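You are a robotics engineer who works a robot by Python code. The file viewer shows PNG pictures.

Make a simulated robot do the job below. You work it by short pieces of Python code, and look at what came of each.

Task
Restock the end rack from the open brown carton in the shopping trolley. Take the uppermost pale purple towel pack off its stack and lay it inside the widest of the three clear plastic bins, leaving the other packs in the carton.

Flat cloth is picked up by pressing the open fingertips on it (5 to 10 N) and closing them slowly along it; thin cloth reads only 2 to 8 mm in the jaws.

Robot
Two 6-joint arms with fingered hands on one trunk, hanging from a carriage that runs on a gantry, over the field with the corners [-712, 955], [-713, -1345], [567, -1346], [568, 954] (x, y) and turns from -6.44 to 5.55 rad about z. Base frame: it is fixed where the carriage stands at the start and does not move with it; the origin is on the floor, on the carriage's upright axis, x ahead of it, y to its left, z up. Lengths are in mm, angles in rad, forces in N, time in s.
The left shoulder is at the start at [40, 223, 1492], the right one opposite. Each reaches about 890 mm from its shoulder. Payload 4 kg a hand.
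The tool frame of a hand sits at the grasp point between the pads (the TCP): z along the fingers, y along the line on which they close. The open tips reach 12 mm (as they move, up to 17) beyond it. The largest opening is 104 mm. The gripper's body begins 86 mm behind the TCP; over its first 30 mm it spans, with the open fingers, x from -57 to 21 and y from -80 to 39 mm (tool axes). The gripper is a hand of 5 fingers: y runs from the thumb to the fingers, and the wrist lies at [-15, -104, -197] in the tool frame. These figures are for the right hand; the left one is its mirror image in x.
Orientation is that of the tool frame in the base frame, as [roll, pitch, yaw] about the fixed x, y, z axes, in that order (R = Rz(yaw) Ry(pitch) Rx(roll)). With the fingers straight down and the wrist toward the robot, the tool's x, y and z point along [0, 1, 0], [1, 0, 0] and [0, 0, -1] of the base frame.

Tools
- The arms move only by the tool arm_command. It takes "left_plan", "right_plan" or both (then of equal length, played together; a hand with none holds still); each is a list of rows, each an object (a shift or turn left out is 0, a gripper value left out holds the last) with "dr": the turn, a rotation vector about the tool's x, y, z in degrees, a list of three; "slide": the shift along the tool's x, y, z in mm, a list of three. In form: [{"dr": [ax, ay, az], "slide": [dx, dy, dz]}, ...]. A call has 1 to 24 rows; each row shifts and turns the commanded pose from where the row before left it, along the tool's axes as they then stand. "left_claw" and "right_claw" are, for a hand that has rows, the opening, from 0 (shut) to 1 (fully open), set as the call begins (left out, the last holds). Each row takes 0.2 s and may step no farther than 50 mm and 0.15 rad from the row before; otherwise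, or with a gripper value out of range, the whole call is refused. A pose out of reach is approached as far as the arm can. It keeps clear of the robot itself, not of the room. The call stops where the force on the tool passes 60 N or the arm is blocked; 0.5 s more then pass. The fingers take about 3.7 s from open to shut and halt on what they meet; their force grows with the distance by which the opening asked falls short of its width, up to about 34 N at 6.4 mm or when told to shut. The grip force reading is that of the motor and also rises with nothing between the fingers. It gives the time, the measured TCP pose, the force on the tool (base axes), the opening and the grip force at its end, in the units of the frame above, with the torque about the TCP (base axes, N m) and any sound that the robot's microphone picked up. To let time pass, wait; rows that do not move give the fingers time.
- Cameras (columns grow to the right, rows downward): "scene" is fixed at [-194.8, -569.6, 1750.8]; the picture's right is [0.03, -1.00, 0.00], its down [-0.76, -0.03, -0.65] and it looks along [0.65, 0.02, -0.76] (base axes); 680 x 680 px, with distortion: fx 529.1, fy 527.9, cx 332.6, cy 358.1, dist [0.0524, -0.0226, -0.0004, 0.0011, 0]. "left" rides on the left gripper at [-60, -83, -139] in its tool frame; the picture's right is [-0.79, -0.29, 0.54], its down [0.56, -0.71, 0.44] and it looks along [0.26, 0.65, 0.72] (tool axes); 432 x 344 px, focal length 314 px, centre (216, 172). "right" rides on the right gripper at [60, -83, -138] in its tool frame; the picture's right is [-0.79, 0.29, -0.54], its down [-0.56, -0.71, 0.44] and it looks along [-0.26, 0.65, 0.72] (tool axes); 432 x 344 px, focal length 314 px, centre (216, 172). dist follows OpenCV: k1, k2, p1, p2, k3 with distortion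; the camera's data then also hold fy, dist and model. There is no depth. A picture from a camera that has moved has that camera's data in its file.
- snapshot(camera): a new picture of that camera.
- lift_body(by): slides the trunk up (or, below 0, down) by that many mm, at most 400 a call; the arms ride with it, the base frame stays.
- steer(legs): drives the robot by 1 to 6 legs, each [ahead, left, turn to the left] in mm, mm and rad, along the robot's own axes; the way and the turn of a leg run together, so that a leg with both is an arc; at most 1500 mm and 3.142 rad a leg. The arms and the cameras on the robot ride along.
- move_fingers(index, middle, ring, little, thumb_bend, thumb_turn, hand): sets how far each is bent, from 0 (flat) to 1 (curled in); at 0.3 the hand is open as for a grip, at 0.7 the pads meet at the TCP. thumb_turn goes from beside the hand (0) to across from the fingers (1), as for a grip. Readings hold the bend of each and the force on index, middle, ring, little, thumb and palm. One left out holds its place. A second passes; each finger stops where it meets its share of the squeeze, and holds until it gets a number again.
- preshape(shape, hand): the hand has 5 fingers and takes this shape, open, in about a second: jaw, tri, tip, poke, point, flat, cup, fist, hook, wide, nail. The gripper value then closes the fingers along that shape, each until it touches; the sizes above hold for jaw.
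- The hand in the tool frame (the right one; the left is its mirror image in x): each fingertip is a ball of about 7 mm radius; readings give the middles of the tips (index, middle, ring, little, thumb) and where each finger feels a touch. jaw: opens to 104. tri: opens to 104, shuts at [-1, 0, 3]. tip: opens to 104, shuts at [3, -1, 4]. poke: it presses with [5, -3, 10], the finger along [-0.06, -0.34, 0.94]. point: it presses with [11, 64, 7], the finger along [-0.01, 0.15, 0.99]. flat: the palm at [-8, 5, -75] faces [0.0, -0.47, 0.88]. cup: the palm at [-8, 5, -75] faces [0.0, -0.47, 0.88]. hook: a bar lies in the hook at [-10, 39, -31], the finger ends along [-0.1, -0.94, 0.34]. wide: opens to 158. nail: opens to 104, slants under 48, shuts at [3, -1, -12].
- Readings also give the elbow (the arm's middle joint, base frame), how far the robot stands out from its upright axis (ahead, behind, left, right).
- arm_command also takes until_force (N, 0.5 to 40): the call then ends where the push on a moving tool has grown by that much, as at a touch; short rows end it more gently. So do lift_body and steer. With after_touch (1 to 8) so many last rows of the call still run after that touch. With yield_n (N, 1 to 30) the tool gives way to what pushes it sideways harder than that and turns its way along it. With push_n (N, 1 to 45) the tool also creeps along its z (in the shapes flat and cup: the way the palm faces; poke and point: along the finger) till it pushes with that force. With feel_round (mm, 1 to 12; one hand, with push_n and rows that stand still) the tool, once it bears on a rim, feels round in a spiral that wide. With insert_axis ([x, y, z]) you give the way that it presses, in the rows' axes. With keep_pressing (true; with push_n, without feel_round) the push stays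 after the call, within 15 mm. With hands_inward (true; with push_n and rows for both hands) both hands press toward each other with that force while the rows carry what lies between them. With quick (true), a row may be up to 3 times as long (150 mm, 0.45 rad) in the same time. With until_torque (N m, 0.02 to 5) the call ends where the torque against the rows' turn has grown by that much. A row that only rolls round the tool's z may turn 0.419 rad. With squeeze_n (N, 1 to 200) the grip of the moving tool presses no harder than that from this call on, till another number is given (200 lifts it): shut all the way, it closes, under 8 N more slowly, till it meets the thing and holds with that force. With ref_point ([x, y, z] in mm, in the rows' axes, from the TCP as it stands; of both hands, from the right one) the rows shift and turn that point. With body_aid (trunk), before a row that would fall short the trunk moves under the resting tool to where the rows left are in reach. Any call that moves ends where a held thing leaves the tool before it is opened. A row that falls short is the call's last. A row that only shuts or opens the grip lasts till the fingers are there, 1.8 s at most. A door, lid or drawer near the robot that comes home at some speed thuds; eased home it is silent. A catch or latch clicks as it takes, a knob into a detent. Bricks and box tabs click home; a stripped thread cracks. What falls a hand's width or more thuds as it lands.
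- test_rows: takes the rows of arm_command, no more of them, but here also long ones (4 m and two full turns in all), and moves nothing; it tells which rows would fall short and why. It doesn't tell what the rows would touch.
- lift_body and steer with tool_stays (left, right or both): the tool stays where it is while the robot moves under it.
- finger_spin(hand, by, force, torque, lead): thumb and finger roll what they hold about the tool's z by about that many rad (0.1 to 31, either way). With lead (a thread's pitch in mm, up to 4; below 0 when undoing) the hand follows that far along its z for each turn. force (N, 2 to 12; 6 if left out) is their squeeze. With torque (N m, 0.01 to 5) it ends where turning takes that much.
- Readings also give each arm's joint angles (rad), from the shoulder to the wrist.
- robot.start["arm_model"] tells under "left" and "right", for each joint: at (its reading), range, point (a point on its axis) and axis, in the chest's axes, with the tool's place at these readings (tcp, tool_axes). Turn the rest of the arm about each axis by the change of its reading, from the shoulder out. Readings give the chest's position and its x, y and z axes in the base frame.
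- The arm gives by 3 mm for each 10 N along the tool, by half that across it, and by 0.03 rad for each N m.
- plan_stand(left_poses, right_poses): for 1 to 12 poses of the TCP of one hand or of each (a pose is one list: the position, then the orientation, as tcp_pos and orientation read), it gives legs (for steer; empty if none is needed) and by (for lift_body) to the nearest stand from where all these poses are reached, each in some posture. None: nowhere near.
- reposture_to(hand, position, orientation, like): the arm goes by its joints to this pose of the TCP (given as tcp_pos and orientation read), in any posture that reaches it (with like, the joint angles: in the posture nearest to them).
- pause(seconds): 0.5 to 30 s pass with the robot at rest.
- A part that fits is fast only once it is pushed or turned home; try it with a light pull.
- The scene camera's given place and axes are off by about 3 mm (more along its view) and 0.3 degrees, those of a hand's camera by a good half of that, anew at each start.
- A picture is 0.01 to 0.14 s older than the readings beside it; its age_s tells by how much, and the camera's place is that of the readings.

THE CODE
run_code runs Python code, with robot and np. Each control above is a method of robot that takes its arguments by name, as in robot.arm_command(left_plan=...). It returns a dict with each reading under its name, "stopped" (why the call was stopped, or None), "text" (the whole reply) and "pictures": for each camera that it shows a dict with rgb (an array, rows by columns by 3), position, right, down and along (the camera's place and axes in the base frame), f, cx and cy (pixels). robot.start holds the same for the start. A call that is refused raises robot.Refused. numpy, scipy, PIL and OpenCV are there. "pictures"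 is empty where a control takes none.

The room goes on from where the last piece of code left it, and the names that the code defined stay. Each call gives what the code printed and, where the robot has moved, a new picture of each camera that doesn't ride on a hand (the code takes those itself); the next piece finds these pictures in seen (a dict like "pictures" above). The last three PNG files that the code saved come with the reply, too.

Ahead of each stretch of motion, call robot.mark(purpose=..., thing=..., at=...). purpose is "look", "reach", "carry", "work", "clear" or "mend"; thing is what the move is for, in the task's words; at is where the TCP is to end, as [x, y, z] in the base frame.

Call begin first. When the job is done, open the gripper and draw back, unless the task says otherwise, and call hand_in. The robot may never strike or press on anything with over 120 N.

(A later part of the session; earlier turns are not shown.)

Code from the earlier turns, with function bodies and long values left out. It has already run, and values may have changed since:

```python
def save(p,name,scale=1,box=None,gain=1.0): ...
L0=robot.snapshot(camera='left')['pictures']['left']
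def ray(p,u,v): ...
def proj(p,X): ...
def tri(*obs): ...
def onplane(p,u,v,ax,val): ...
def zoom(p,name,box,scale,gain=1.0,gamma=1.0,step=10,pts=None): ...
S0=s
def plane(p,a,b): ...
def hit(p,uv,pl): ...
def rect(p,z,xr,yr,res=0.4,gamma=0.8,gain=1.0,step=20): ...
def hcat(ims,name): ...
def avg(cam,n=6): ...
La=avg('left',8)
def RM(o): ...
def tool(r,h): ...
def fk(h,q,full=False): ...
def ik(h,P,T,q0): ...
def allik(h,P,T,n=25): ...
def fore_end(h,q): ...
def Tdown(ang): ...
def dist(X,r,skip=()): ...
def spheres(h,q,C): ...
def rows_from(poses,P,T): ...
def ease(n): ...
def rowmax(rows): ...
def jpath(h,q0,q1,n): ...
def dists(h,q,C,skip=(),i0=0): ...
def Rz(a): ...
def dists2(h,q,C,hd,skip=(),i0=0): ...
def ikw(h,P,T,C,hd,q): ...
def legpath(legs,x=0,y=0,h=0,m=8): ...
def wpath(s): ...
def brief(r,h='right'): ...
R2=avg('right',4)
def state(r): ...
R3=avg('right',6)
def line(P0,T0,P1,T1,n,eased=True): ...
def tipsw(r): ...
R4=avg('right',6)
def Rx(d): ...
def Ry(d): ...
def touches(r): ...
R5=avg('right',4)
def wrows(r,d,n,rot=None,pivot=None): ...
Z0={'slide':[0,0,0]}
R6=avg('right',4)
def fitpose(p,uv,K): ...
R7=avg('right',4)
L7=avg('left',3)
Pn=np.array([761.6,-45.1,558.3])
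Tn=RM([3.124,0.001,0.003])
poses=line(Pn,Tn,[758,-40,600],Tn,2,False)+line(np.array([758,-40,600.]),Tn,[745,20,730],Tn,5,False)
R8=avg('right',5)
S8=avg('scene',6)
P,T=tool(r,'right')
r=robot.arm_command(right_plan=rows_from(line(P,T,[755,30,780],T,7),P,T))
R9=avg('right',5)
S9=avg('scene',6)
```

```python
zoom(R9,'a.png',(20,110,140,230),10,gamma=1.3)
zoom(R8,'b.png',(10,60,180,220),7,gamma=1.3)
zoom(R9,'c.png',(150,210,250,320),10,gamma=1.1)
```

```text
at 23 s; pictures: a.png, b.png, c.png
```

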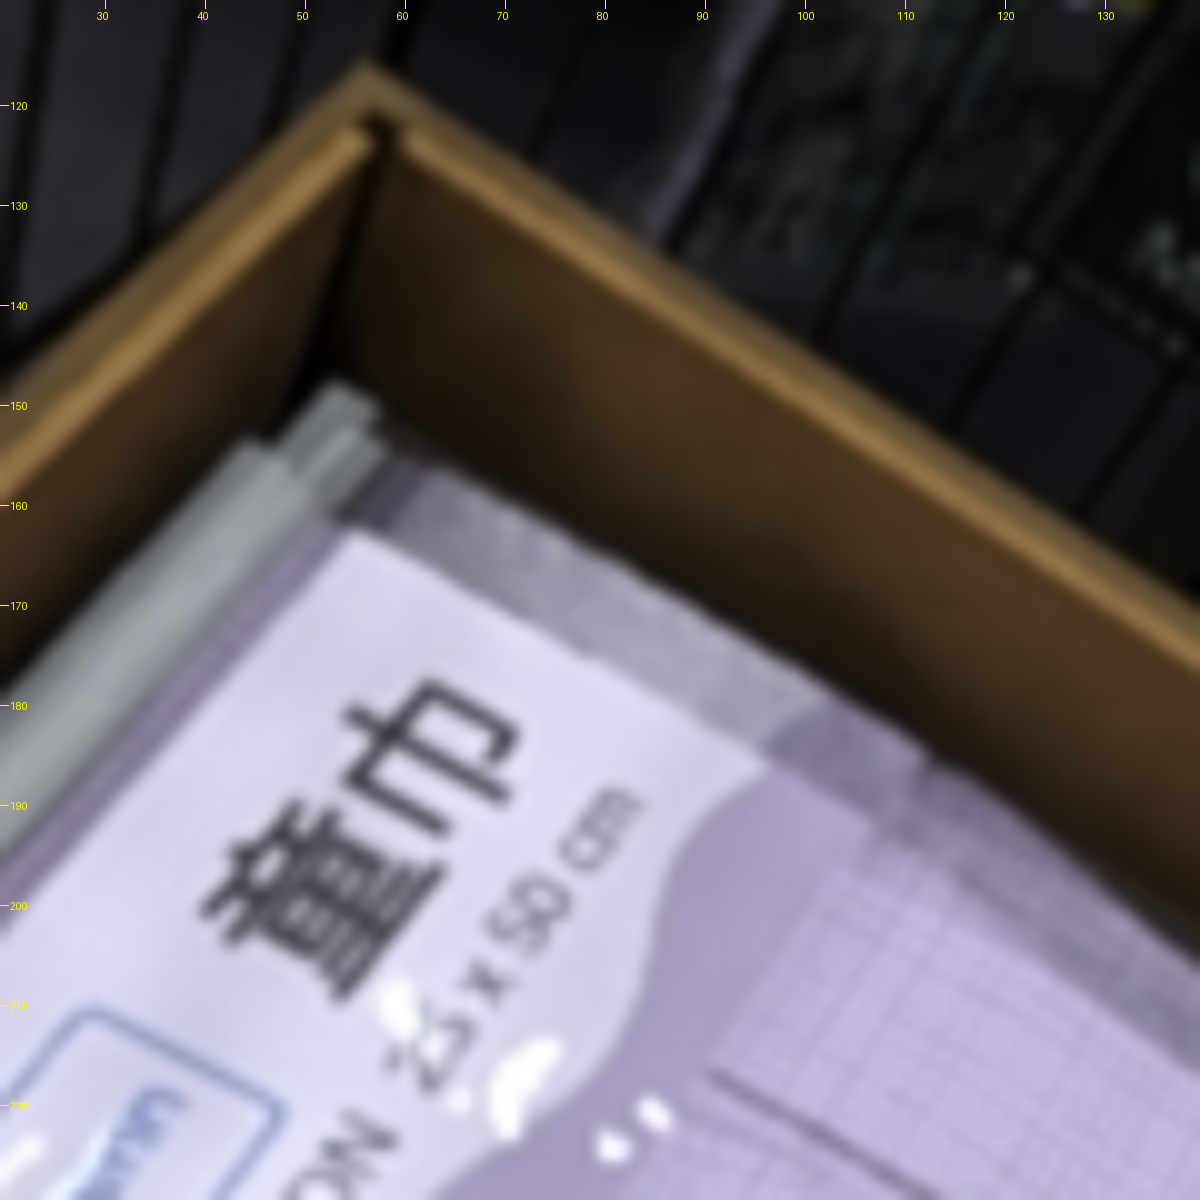

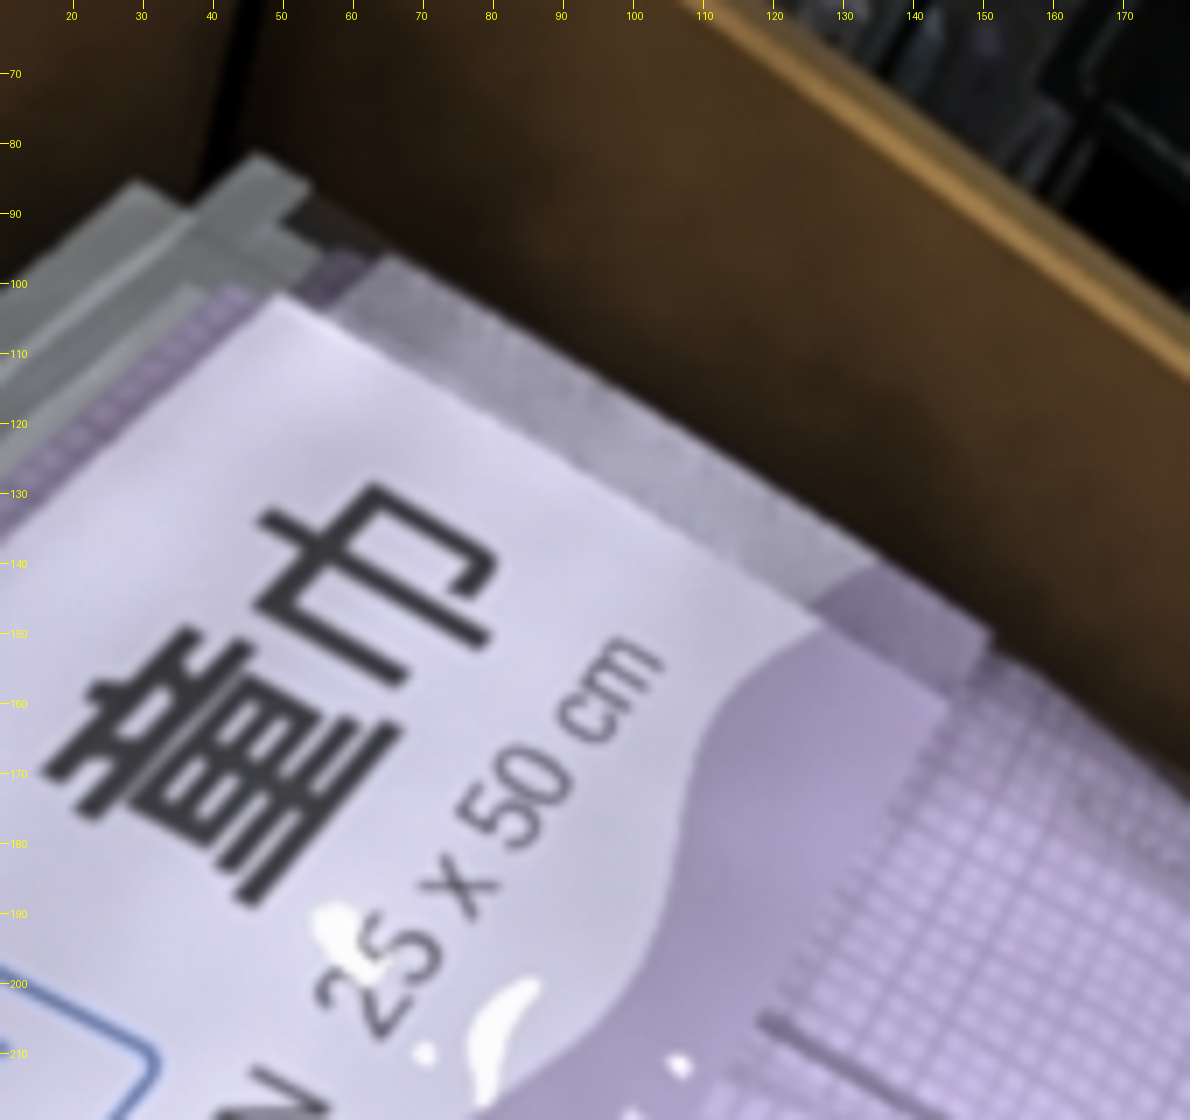

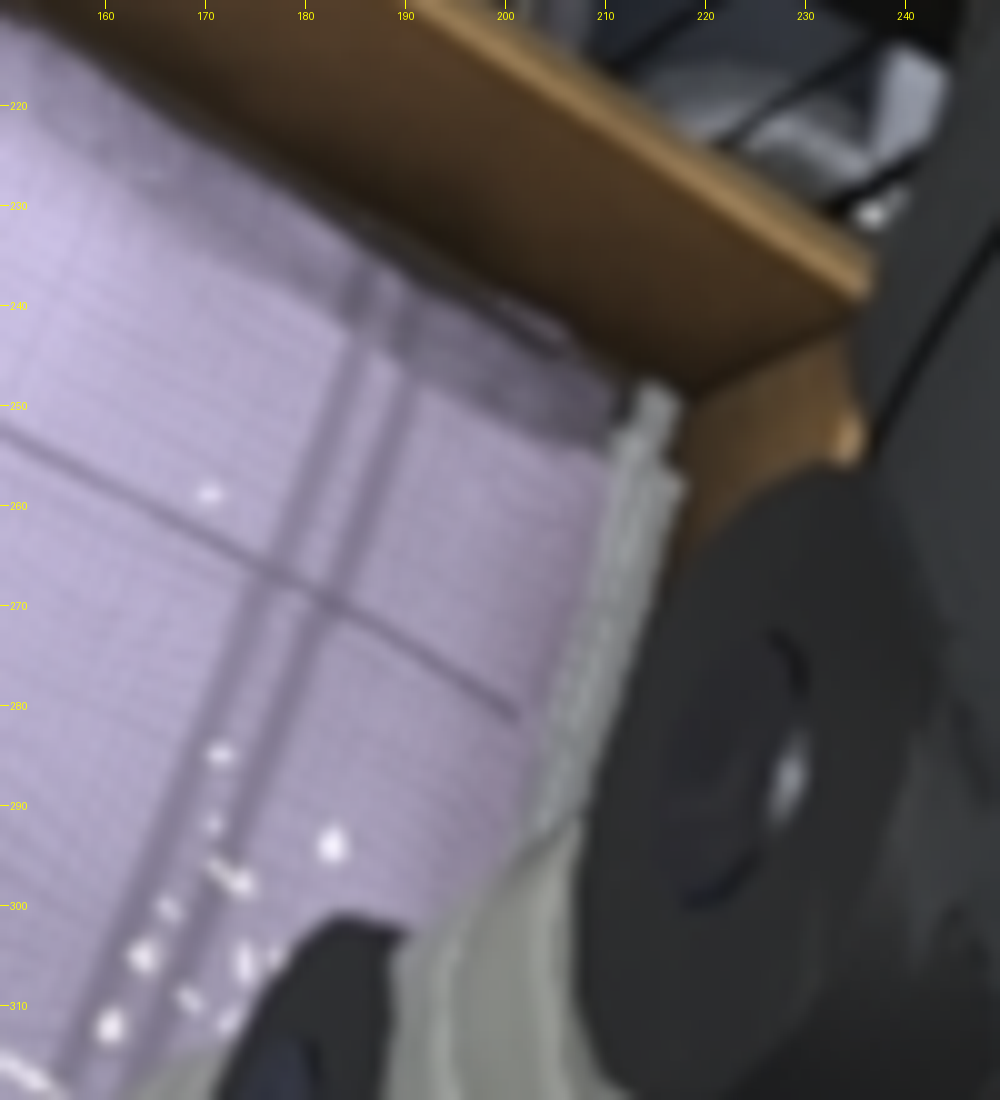

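```python
def tr(*o): return tri(*[(p,u+.5,v+.5) for p,u,v in o])
print('top FR',tr((R7,55.3,79.3),(R8,49.5,101.3),(R9,54.7,162.3)))
print('top NR',tr((R7,159,144.5),(R8,144.5,160.5),(R9,107,192)))
print('crease',tr((R7,131.5,193),(R8,118.5,205),(R9,90.5,217)))
print('crease near',tr((R7,337,323),(R8,310.5,322),(R9,201.5,281)),'before',tr((R4,321.5,309),(R5,358,298.5),(R2,144,302)))
print('2nd FR',tr((R7,72,75.5),(R8,64.7,95.7),(R9,63.5,156)))
print('2nd NR',tr((R7,165,136),(R8,151.3,150),(R9,112.3,184.7)))
print('seal1',tr((R7,32.5,62),(R8,29,85),(R9,44.5,153)),'seal2',tr((R7,51,59.7),(R8,46.3,81),(R9,53,147.3)),'seal0 before',tr((R4,45,65.7),(R5,54,28),(R3,83,75)))
print('blue crease',tr((R9,21,321.5),(S9,126.3,361.5)),tr((L0,286,68),(S0,127.8,361.5)))
hcat([rect(R9,545,(600,920),(-150,100),res=0.3,gamma=1.0),rect(S9,545,(600,920),(-150,100),res=0.3,gamma=0.7)],'a.png')
zoom(R9,'b.png',(0,230,170,344),8,gamma=0.7)
```

```text
top FR (array([879.8, -90.2, 539.4]), [0.8, 1.2, 0.7])
top NR (array([809.2, -90.3, 544.2]), [0.3, 0.9, 0.9])
crease (array([808.2, -50.9, 543.6]), [0.5, 1.3, 0.7])
crease near (array([639.8, -53.6, 539.6]), [0.5, 0.9, 0.5]) before (array([642.9, -68.2, 556.4]), [0.4, 0.8, 1.2])
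2nd FR (array([ 879.2, -110.4,  528.3]), [0.8, 1.0, 0.3])
2nd NR (array([ 808.3, -109.8,  533.4]), [0.7, 1.2, 0.6])
seal1 (array([897.6, -97.3, 532.5]), [0.8, 1.1, 0.3]) seal2 (array([ 897. , -116.9,  522. ]), [0.8, 1.1, 0.4]) seal0 before (array([ 901.7, -118.1,  548.2]), [0.7, 0.5, 0.6])
blue crease (array([806.7,  73.8, 550.3]), [0.0, 0.0]) (array([805.8,  68.5, 555.7]), [2.9, 2.9])
at 23 s; pictures: a.png, b.png
```

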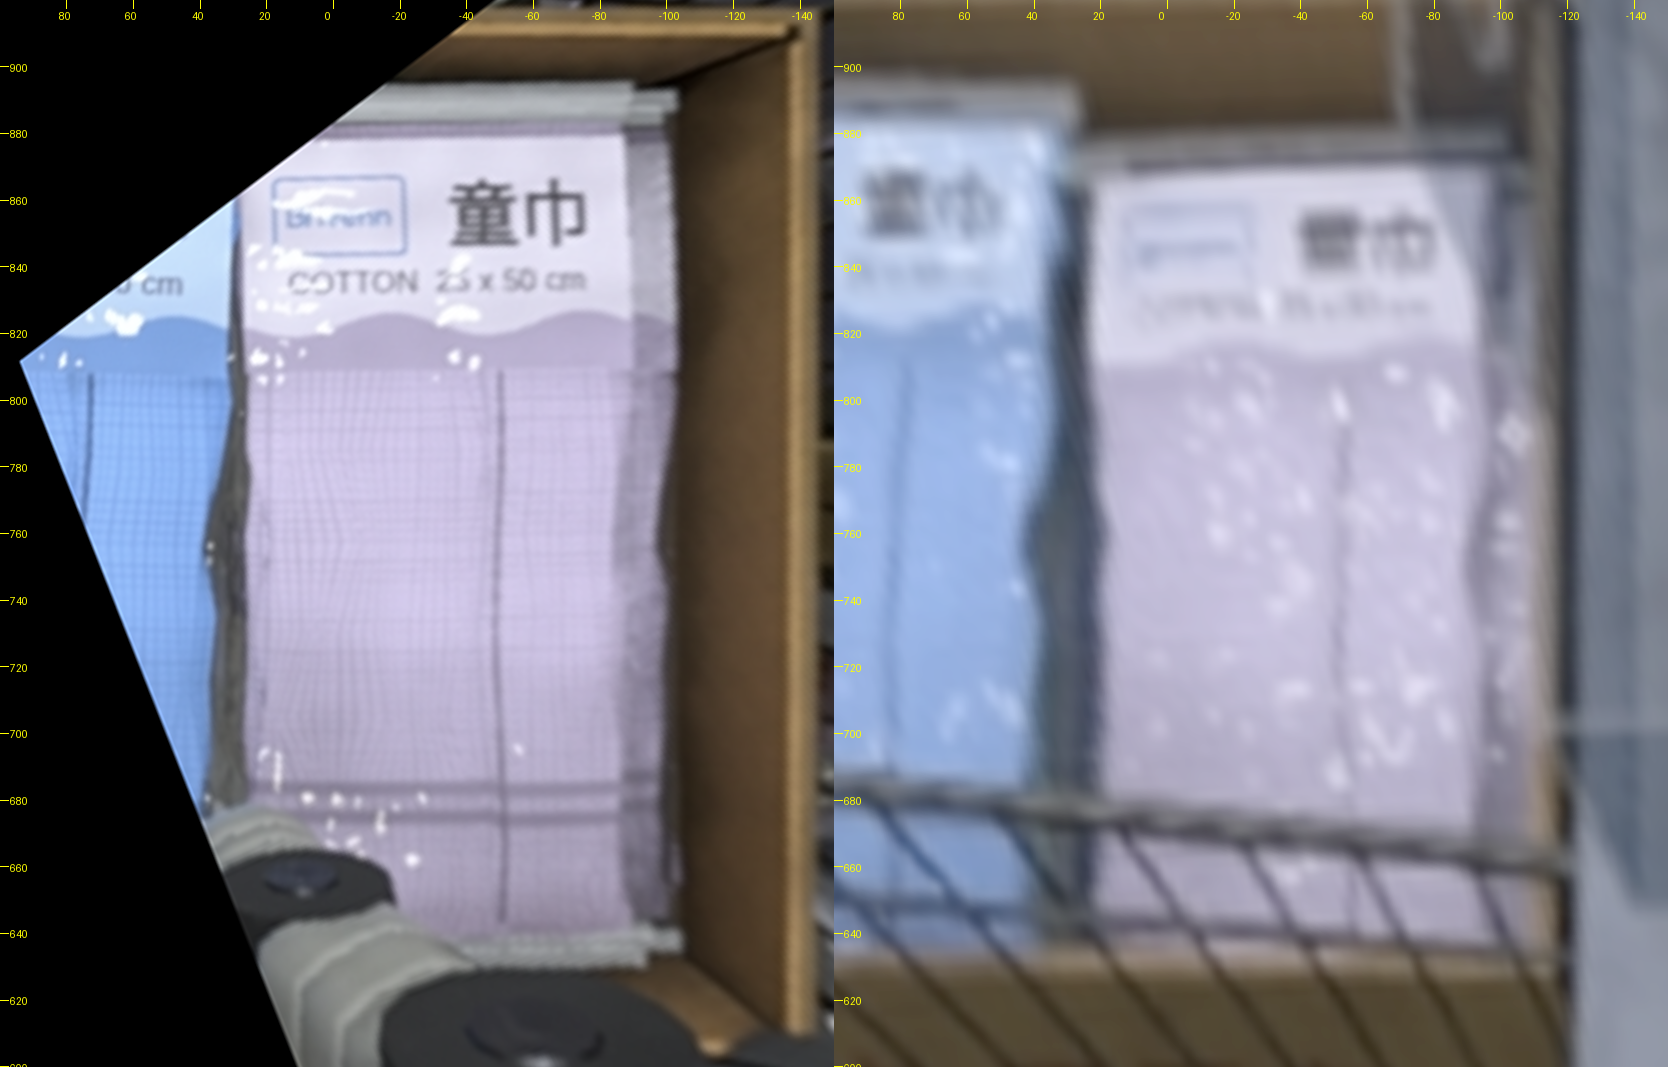

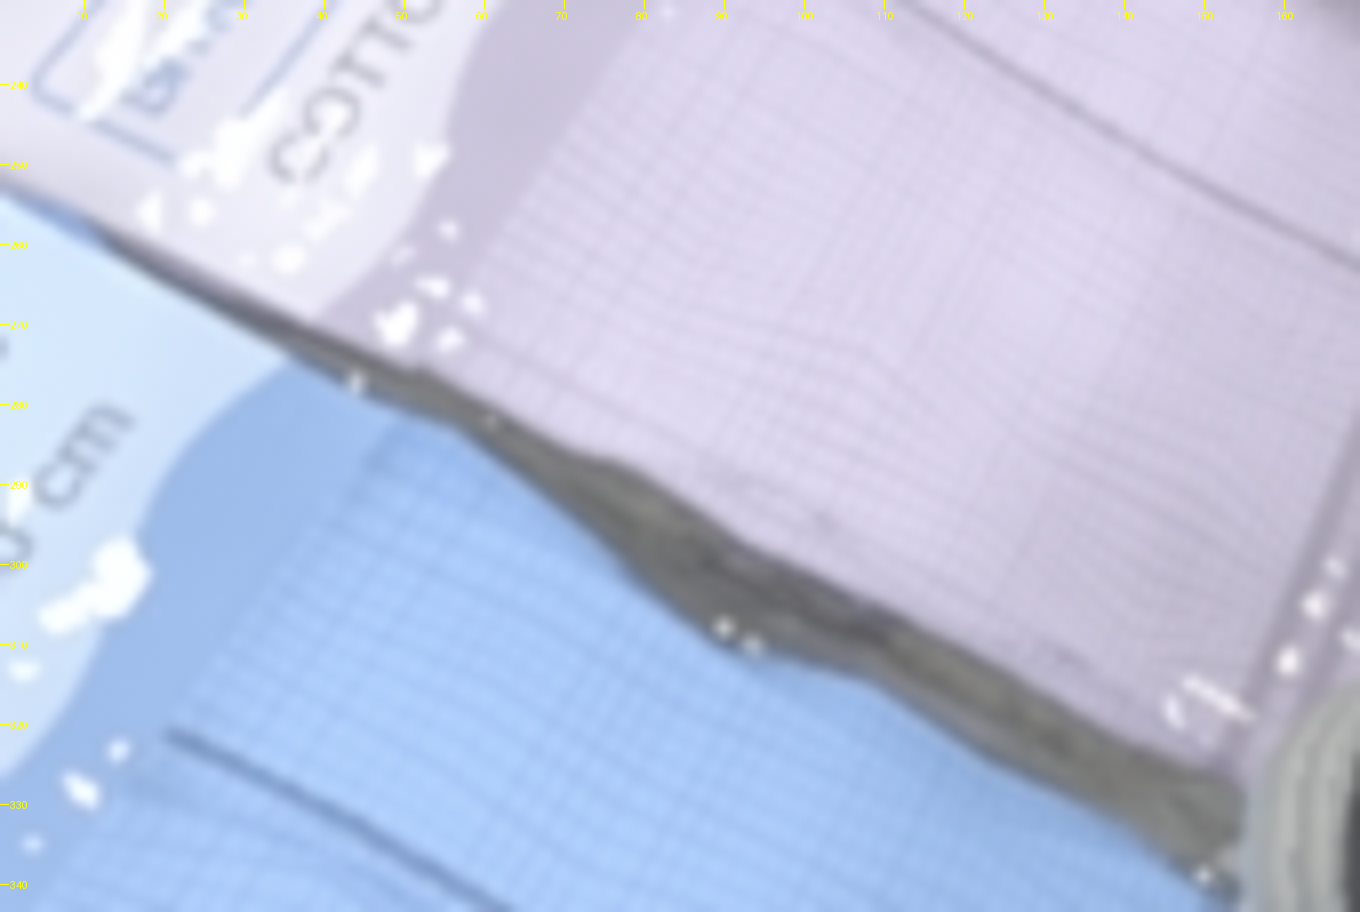

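```python
P,T=tool(r,'right')
Tg=Rx(-0.8)@Tdown(-90)
robot.mark(purpose='mend',thing='uppermost pale purple towel pack',at=[760,-33,553])
r=robot.arm_command(right_plan=rows_from(line(P,T,[760,-33,580],Tg,7),P,T))
brief(r);touches(r)
R10=avg('right',3)
P,T=tool(r,'right')
r=robot.arm_command(right_plan=rows_from(line(P,T,[760,-33,564],Tg,3,False)+line(np.array([760,-33,564.]),Tg,[760,-33,546],Tg,12,False),P,T),until_force=3)
brief(r);touches(r);print(r['text'].split('chest axes')[1])
R11=avg('right',3);zoom(R11,'a.png',(0,0,432,344),3,step=20,gamma=0.9)
```

```text
t 25.2 stopped None
  tcp_pos [758.9, -34.4, 579.1]
  orientation [3.124, 0.001, 0.003]
  force [0.4, 0.5, -0.4]
  ft_torque [-0.03, 0.03, -0.02]
  grip_width 85.3
  gripper_force 0.0
  bend [0.37, 0.38, 0.37, 0.4, 0.38, 0.98]
  finger forces [0.0, 0.1, 0.0, 0.1, 0.0, 0.0]
  fingertips [[10.1, 49.0, 4.3], [-9.7, 49.3, 4.2], [-29.5, 50.0, 0.7], [-53.7, 45.3, -13.3], [0.0, -50.1, 2.8]]
  joint angles [-0.101, 0.016, 0.0, 1.011, -0.663, -1.215, 2.199]
  base [394.5, 257.5, 0.296] chest [391.4, 258.8, 1302.0]
   idx [769.1 -83.4 575.7] 0.0 
   mid [749.3 -83.8 575.8] 0.1 
   ring [729.6 -84.5 579.3] 0.0 
   lit [705.3 -79.6 593.2] 0.1 
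   thumb [758.7  15.6 575.4] 0.0 
t 28.7 stopped None
  tcp_pos [759.8, -33.4, 546.5]
  orientation [3.13, -0.002, -0.008]
  force [-0.1, 0.1, 1.7]
  ft_torque [-0.07, 0.0, 0.01]
  grip_width 85.3
  gripper_force 0.0
  bend [0.37, 0.38, 0.37, 0.4, 0.38, 0.98]
  finger forces [0.1, 0.0, 0.0, 0.0, 0.1, 0.0]
  fingertips [[9.7, 50.0, 3.8], [-9.7, 49.3, 4.2], [-29.5, 50.0, 0.7], [-53.7, 45.3, -13.3], [0.0, -50.1, 2.8]]
  joint angles [-0.014, 0.017, 0.0, 0.775, -0.693, -1.096, 2.302]
  base [394.5, 257.5, 0.296] chest [391.4, 258.8, 1302.0]
   idx [769.1 -83.5 543.3] 0.1 
   mid [749.7 -82.7 542.9] 0.0 
   ring [729.9 -83.2 546.3] 0.0 
   lit [705.7 -78.1 560.2] 0.0 
   thumb [760.2  16.7 543.1] 0.1 
: [[0.9571, 0.2898, 0.0], [-0.2898, 0.9571, -0.0001], [-0.0001, 0.0001, 1.0]]
at 30 s; pictures: scene, a.png
```

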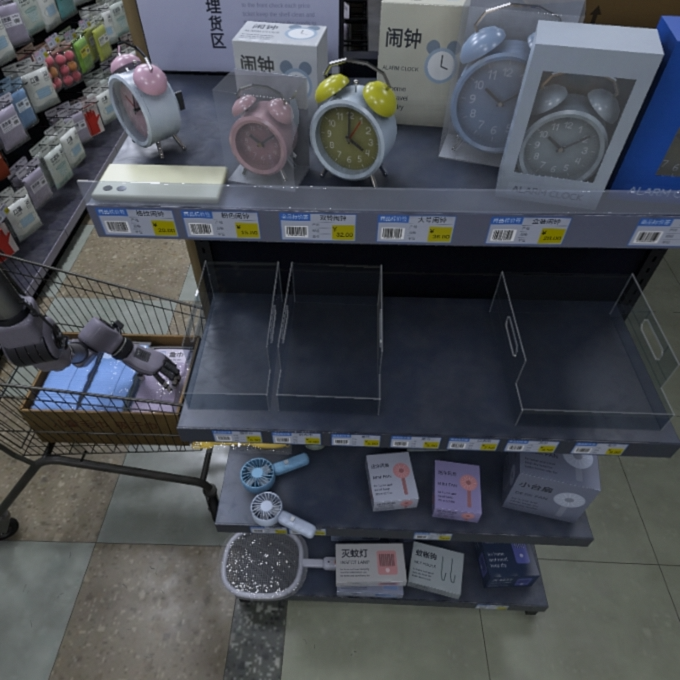

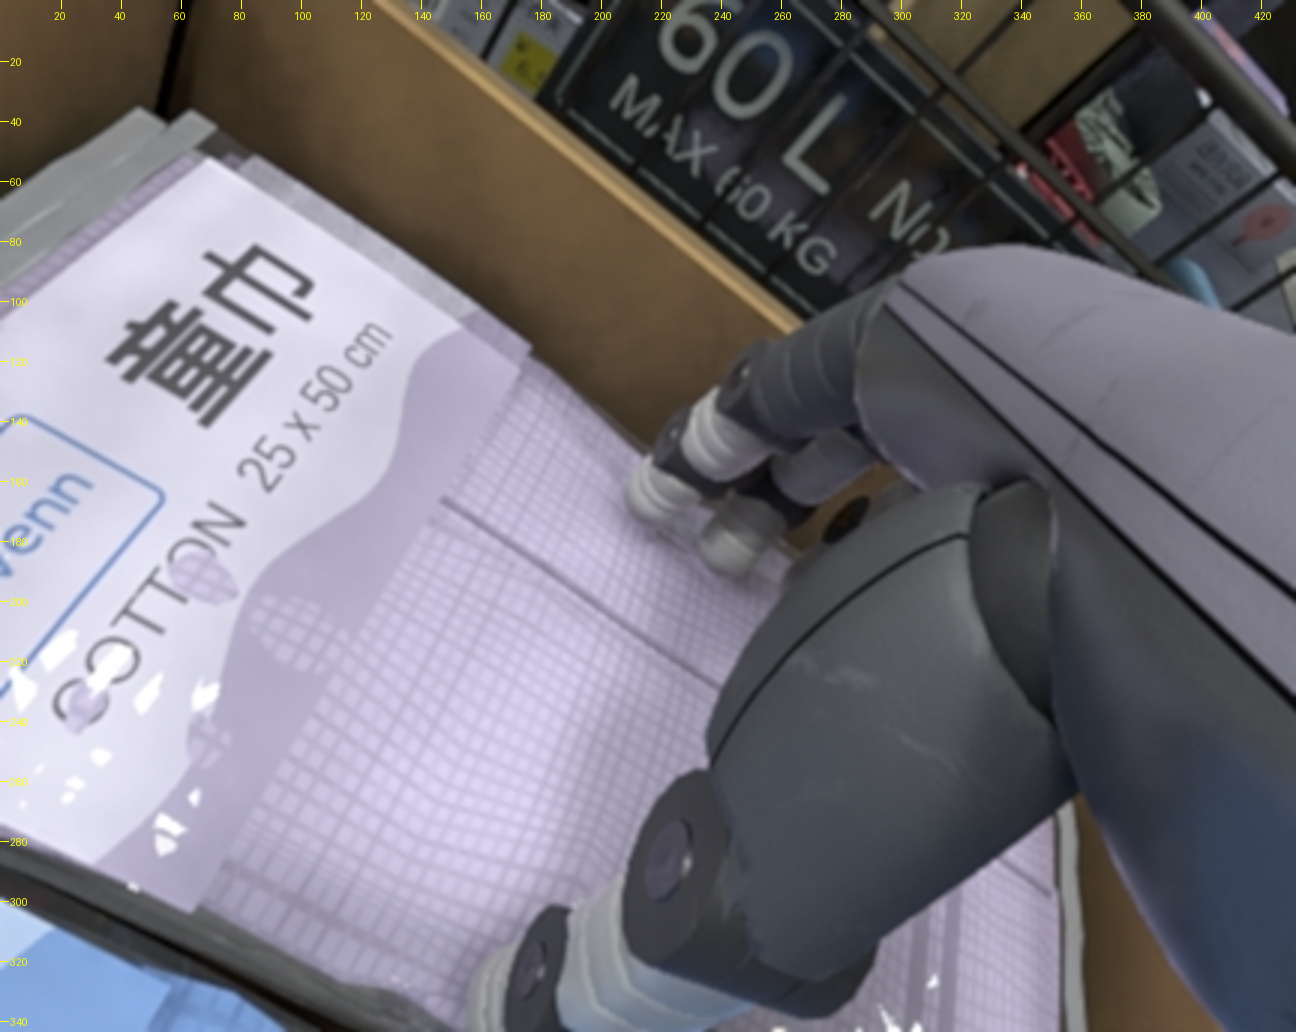

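```python
R12=avg('right',4);S12=avg('scene',5)
Kn=np.array([[879.8,-90.2,539.4],[809.2,-90.3,544.2],[808.2,-50.9,543.6],[639.8,-53.6,539.6],[879.2,-110.4,528.3],[808.3,-109.8,533.4],onplane(R7,45,338.3,2,545)])
zoom(R12,'a.png',(0,0,432,344),3,step=20,gamma=1.2,pts=proj(R12,Kn)-.5)
zoom(R10,'b.png',(0,0,432,344),3,step=20,gamma=1.2,pts=proj(R10,Kn)-.5)
zoom(S12,'c.png',(100,320,220,420),10,gamma=0.6)
```

```text
at 33 s; pictures: a.png, b.png, c.png
```

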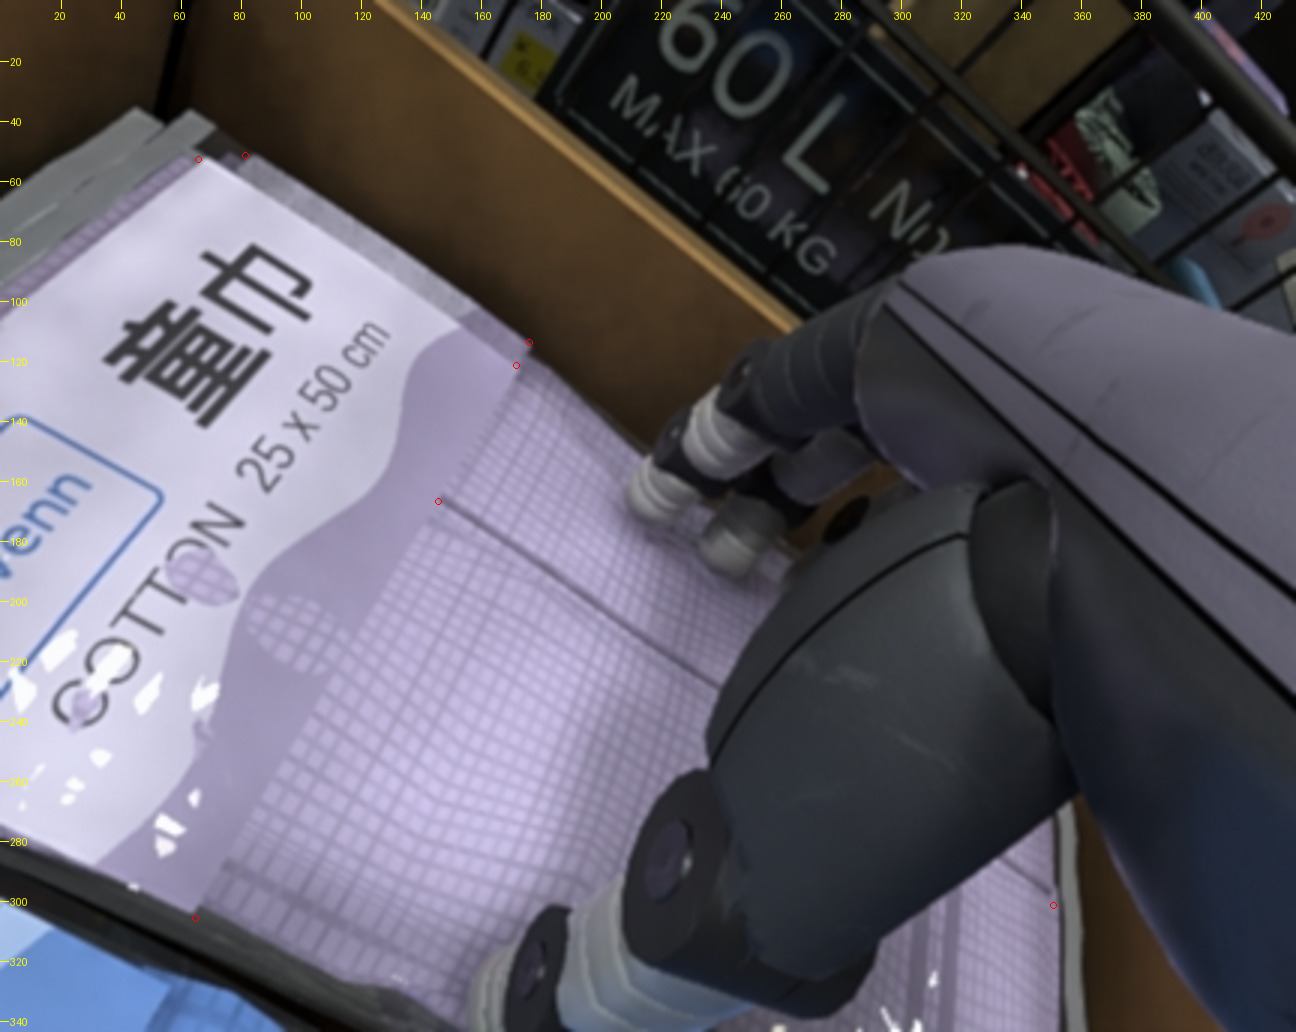

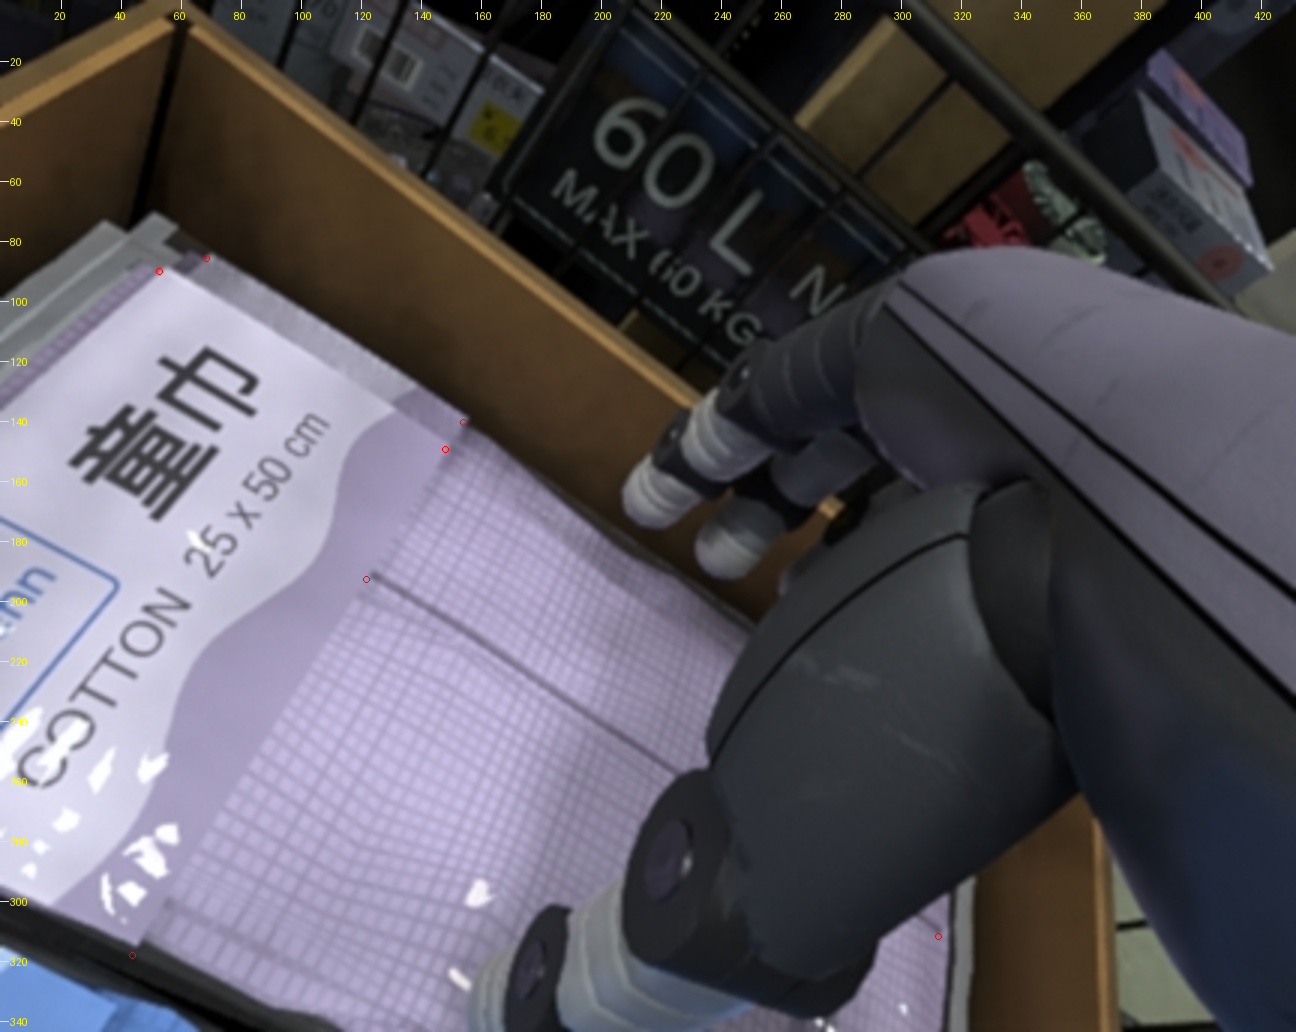

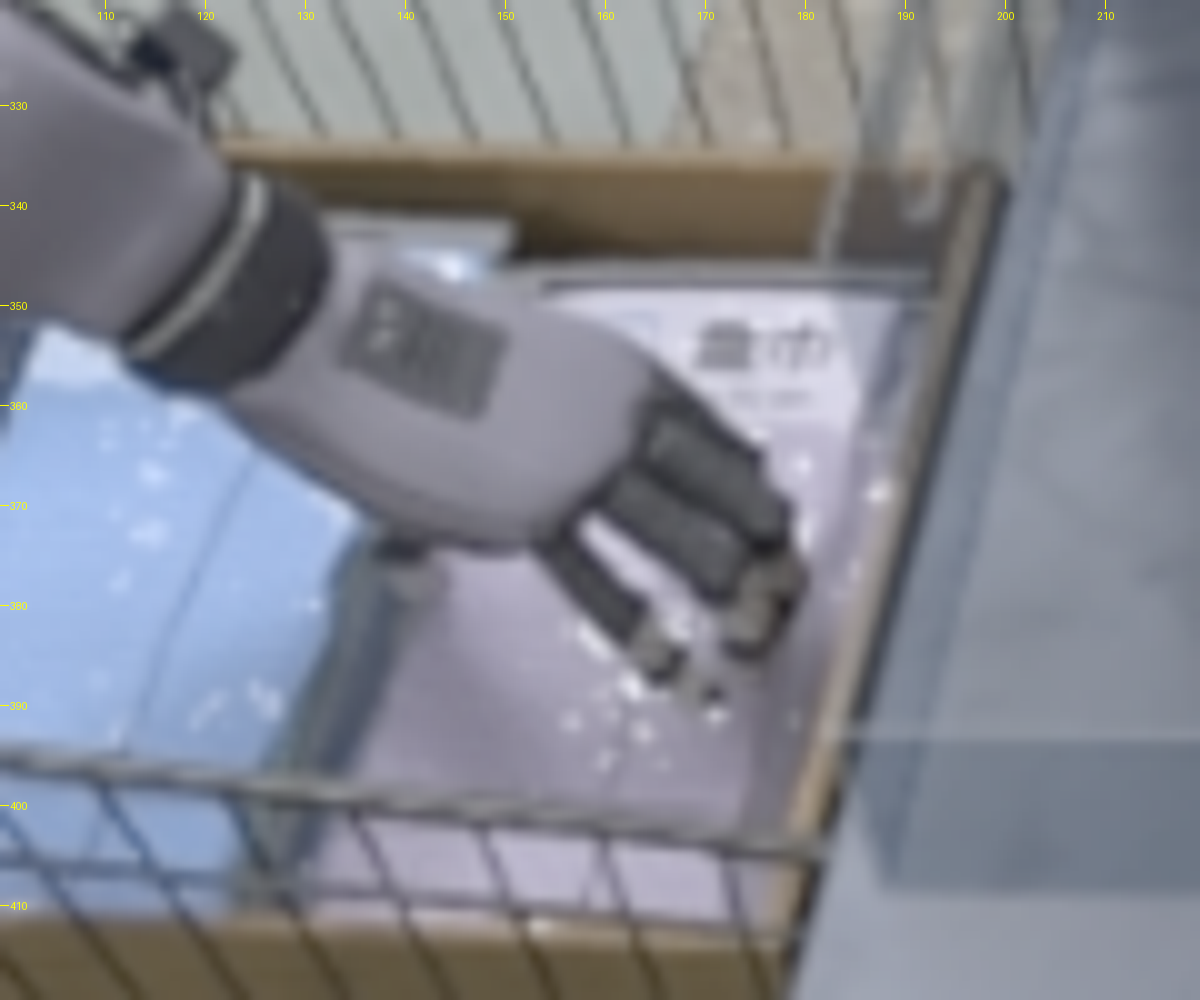

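```python
robot.mark(purpose='reach',thing='uppermost pale purple towel pack',at=[760,-33,547])
r=robot.arm_command(right_plan=[Z0]*6,right_claw=60/158,squeeze_n=7,push_n=4)
brief(r);touches(r);print(r['text'].split('chest axes')[1])
R13=avg('right',1);S13=avg('scene',3)
zoom(R13,'a.png',(0,0,432,344),3,step=20,gamma=1.1,pts=proj(R13,Kn)-.5)
zoom(S13,'c.png',(100,320,220,420),10,gamma=0.6)
```

```text
t 35.4 stopped None
  tcp_pos [762.0, -33.8, 543.5]
  orientation [3.13, -0.002, -0.008]
  force [0.2, -1.8, 3.4]
  ft_torque [0.0, 0.03, -0.01]
  grip_width 46.4
  gripper_force 0.6
  bend [0.52, 0.51, 0.56, 0.57, 0.53, 1.0]
  finger forces [0.0, 0.0, 0.0, 0.0, 0.0, 0.1]
  fingertips [[7.8, 30.6, 4.1], [-10.0, 30.8, 4.6], [-28.6, 25.9, 0.2], [-47.6, 25.2, -11.7], [-0.1, -31.7, 2.8]]
  joint angles [-0.003, 0.017, 0.0, 0.75, -0.696, -1.086, 2.313]
  base [394.5, 257.5, 0.296] chest [391.4, 258.5, 1302.0]
   idx [769.6 -64.5 539.8] 0.0 
   mid [751.8 -64.6 539.2] 0.0 
   ring [733.2 -59.5 543.5] 0.0 
   lit [714.2 -58.5 555.4] 0.0 
   thumb [762.2  -2.1 540.3] 0.0 
: [[0.9571, 0.2898, -0.0001], [-0.2898, 0.9571, -0.0003], [0.0, 0.0004, 1.0]]
at 37 s; pictures: scene, a.png, c.png
```

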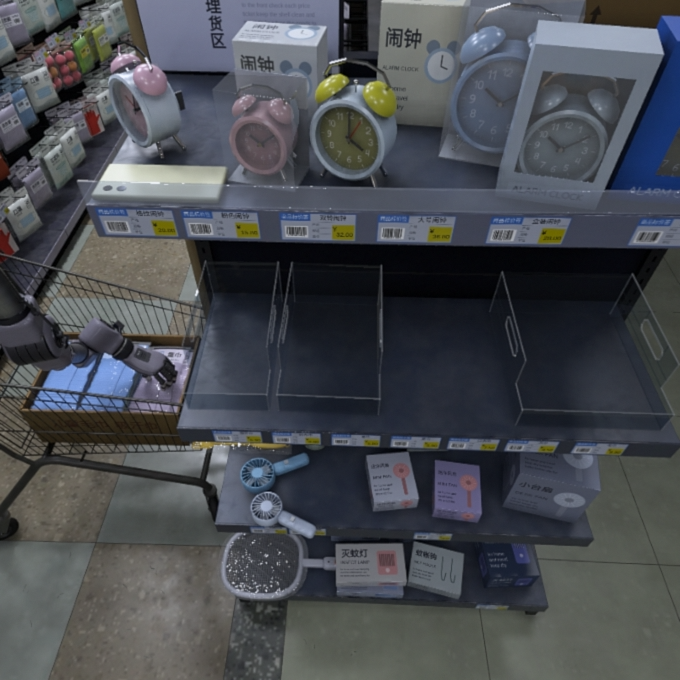

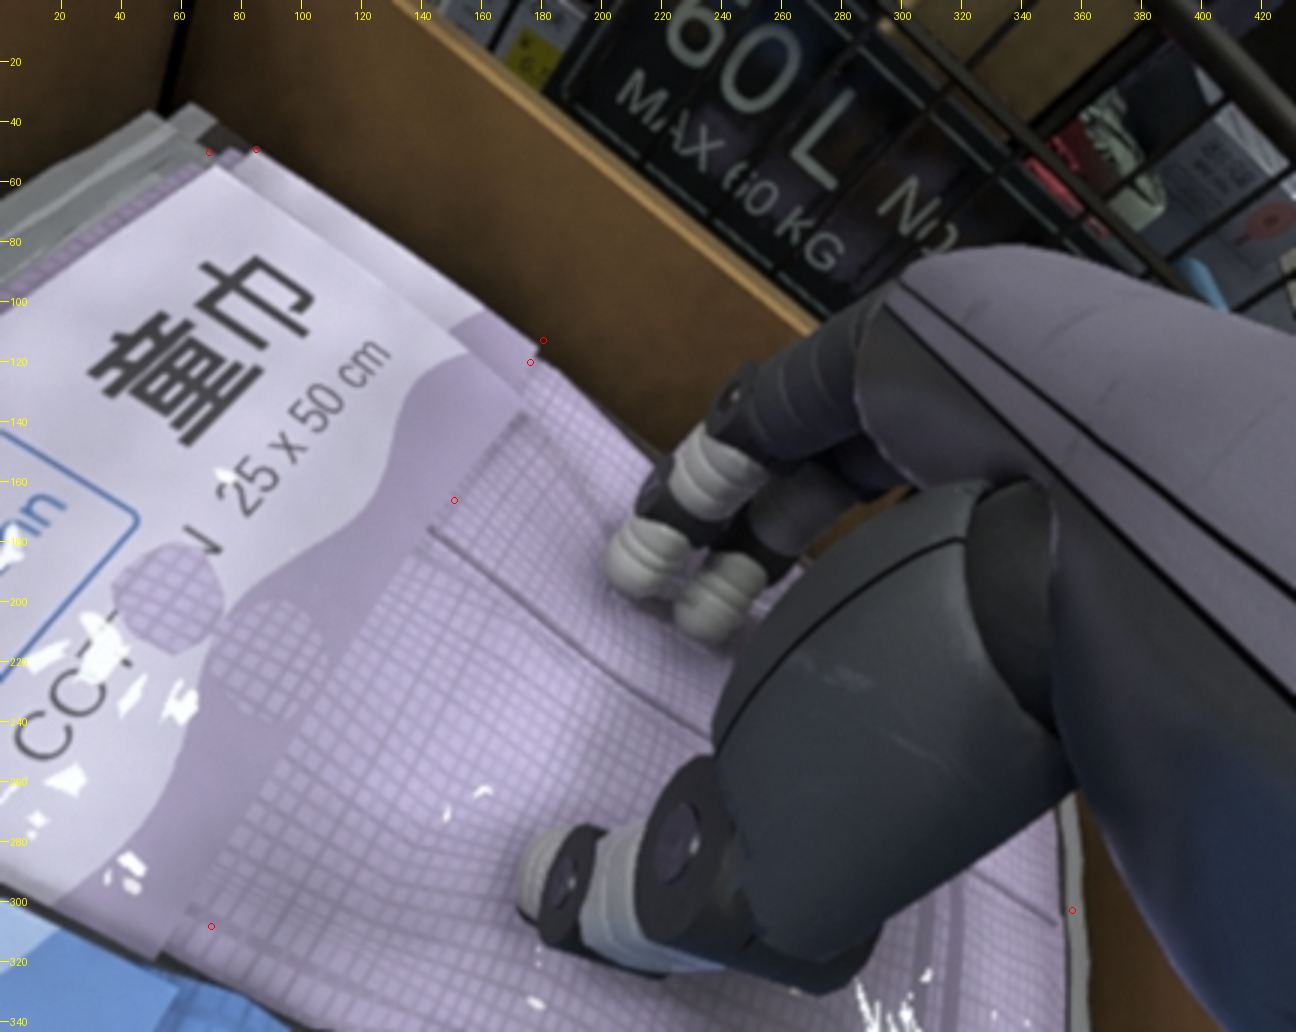

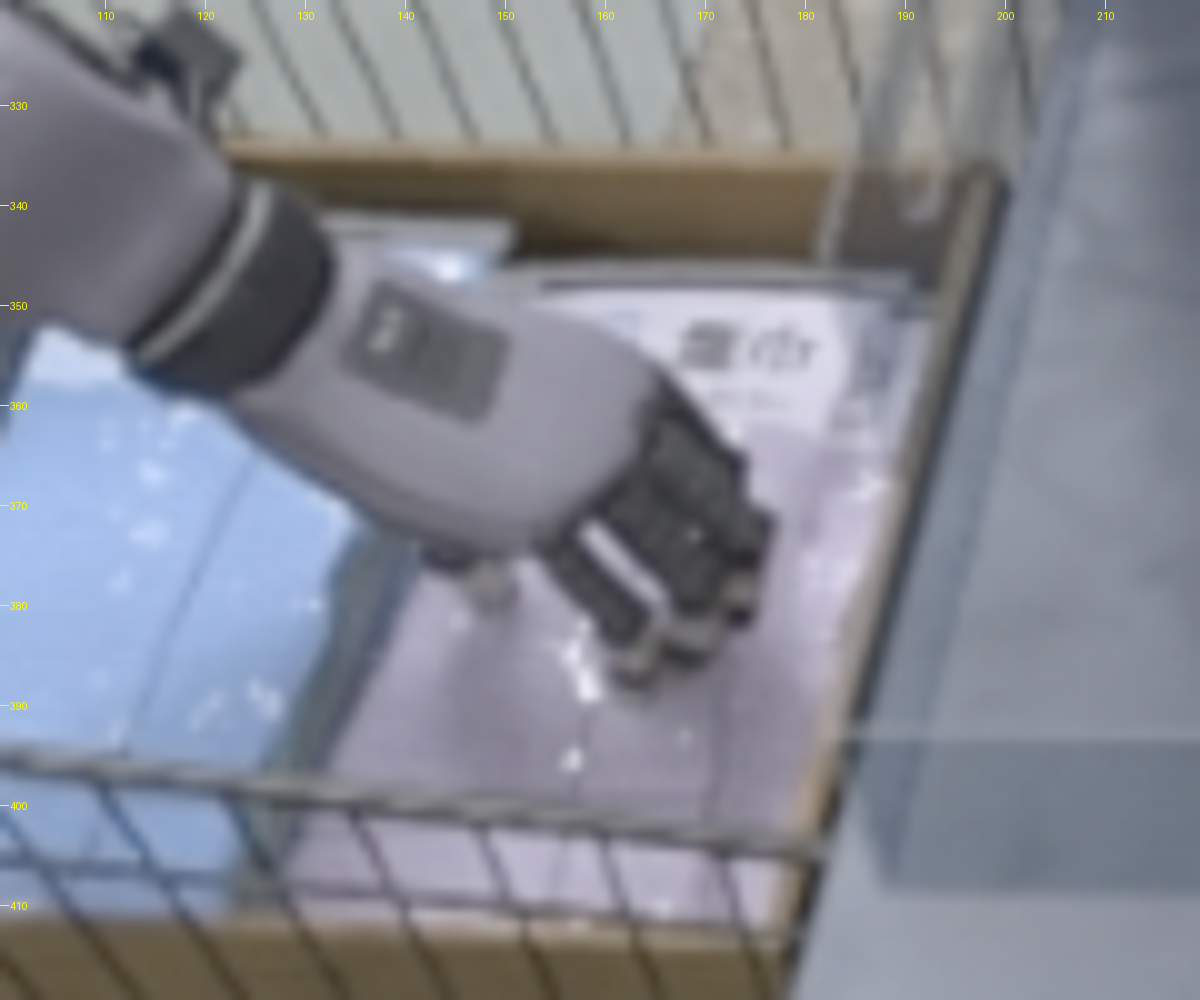

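```python
r=robot.arm_command(right_plan=[Z0]*12,right_claw=0,squeeze_n=7,push_n=6)
brief(r);touches(r);print(r['text'].split('chest axes')[1])
R14=avg('right',1);S14=avg('scene',3)
zoom(R14,'a.png',(0,0,432,344),3,step=20,gamma=1.1,pts=proj(R14,Kn)-.5)
zoom(S14,'c.png',(100,320,220,420),10,gamma=0.6)
```

```text
t 42.8 stopped None
  tcp_pos [761.2, -33.2, 539.1]
  orientation [3.13, -0.002, -0.008]
  force [0.0, -1.8, 6.3]
  ft_torque [-0.05, 0.04, 0.01]
  grip_width 17.6
  gripper_force 7.3
  bend [0.64, 0.64, 0.67, 0.68, 0.63, 1.0]
  finger forces [0.1, 0.0, 0.0, 0.0, 0.0, 0.1]
  fingertips [[7.0, 14.8, 4.2], [-10.5, 14.7, 3.2], [-27.4, 10.8, 0.3], [-44.5, 11.4, -11.7], [-0.1, -12.8, 2.5]]
  joint angles [0.009, 0.019, 0.0, 0.717, -0.703, -1.07, 2.327]
  base [394.5, 257.5, 0.296] chest [391.6, 258.5, 1302.0]
   idx [768.1 -48.1 535.1] 0.1 
   mid [750.6 -47.9 536. ] 0.0 
   ring [733.7 -43.8 538.9] 0.0 
   lit [716.6 -44.1 550.8] 0.0 
   thumb [761.2 -20.4 536.5] 0.0 
: [[0.9571, 0.2898, 0.0001], [-0.2898, 0.9571, -0.0004], [-0.0002, 0.0004, 1.0]]
at 44 s; pictures: scene, a.png, c.png
```

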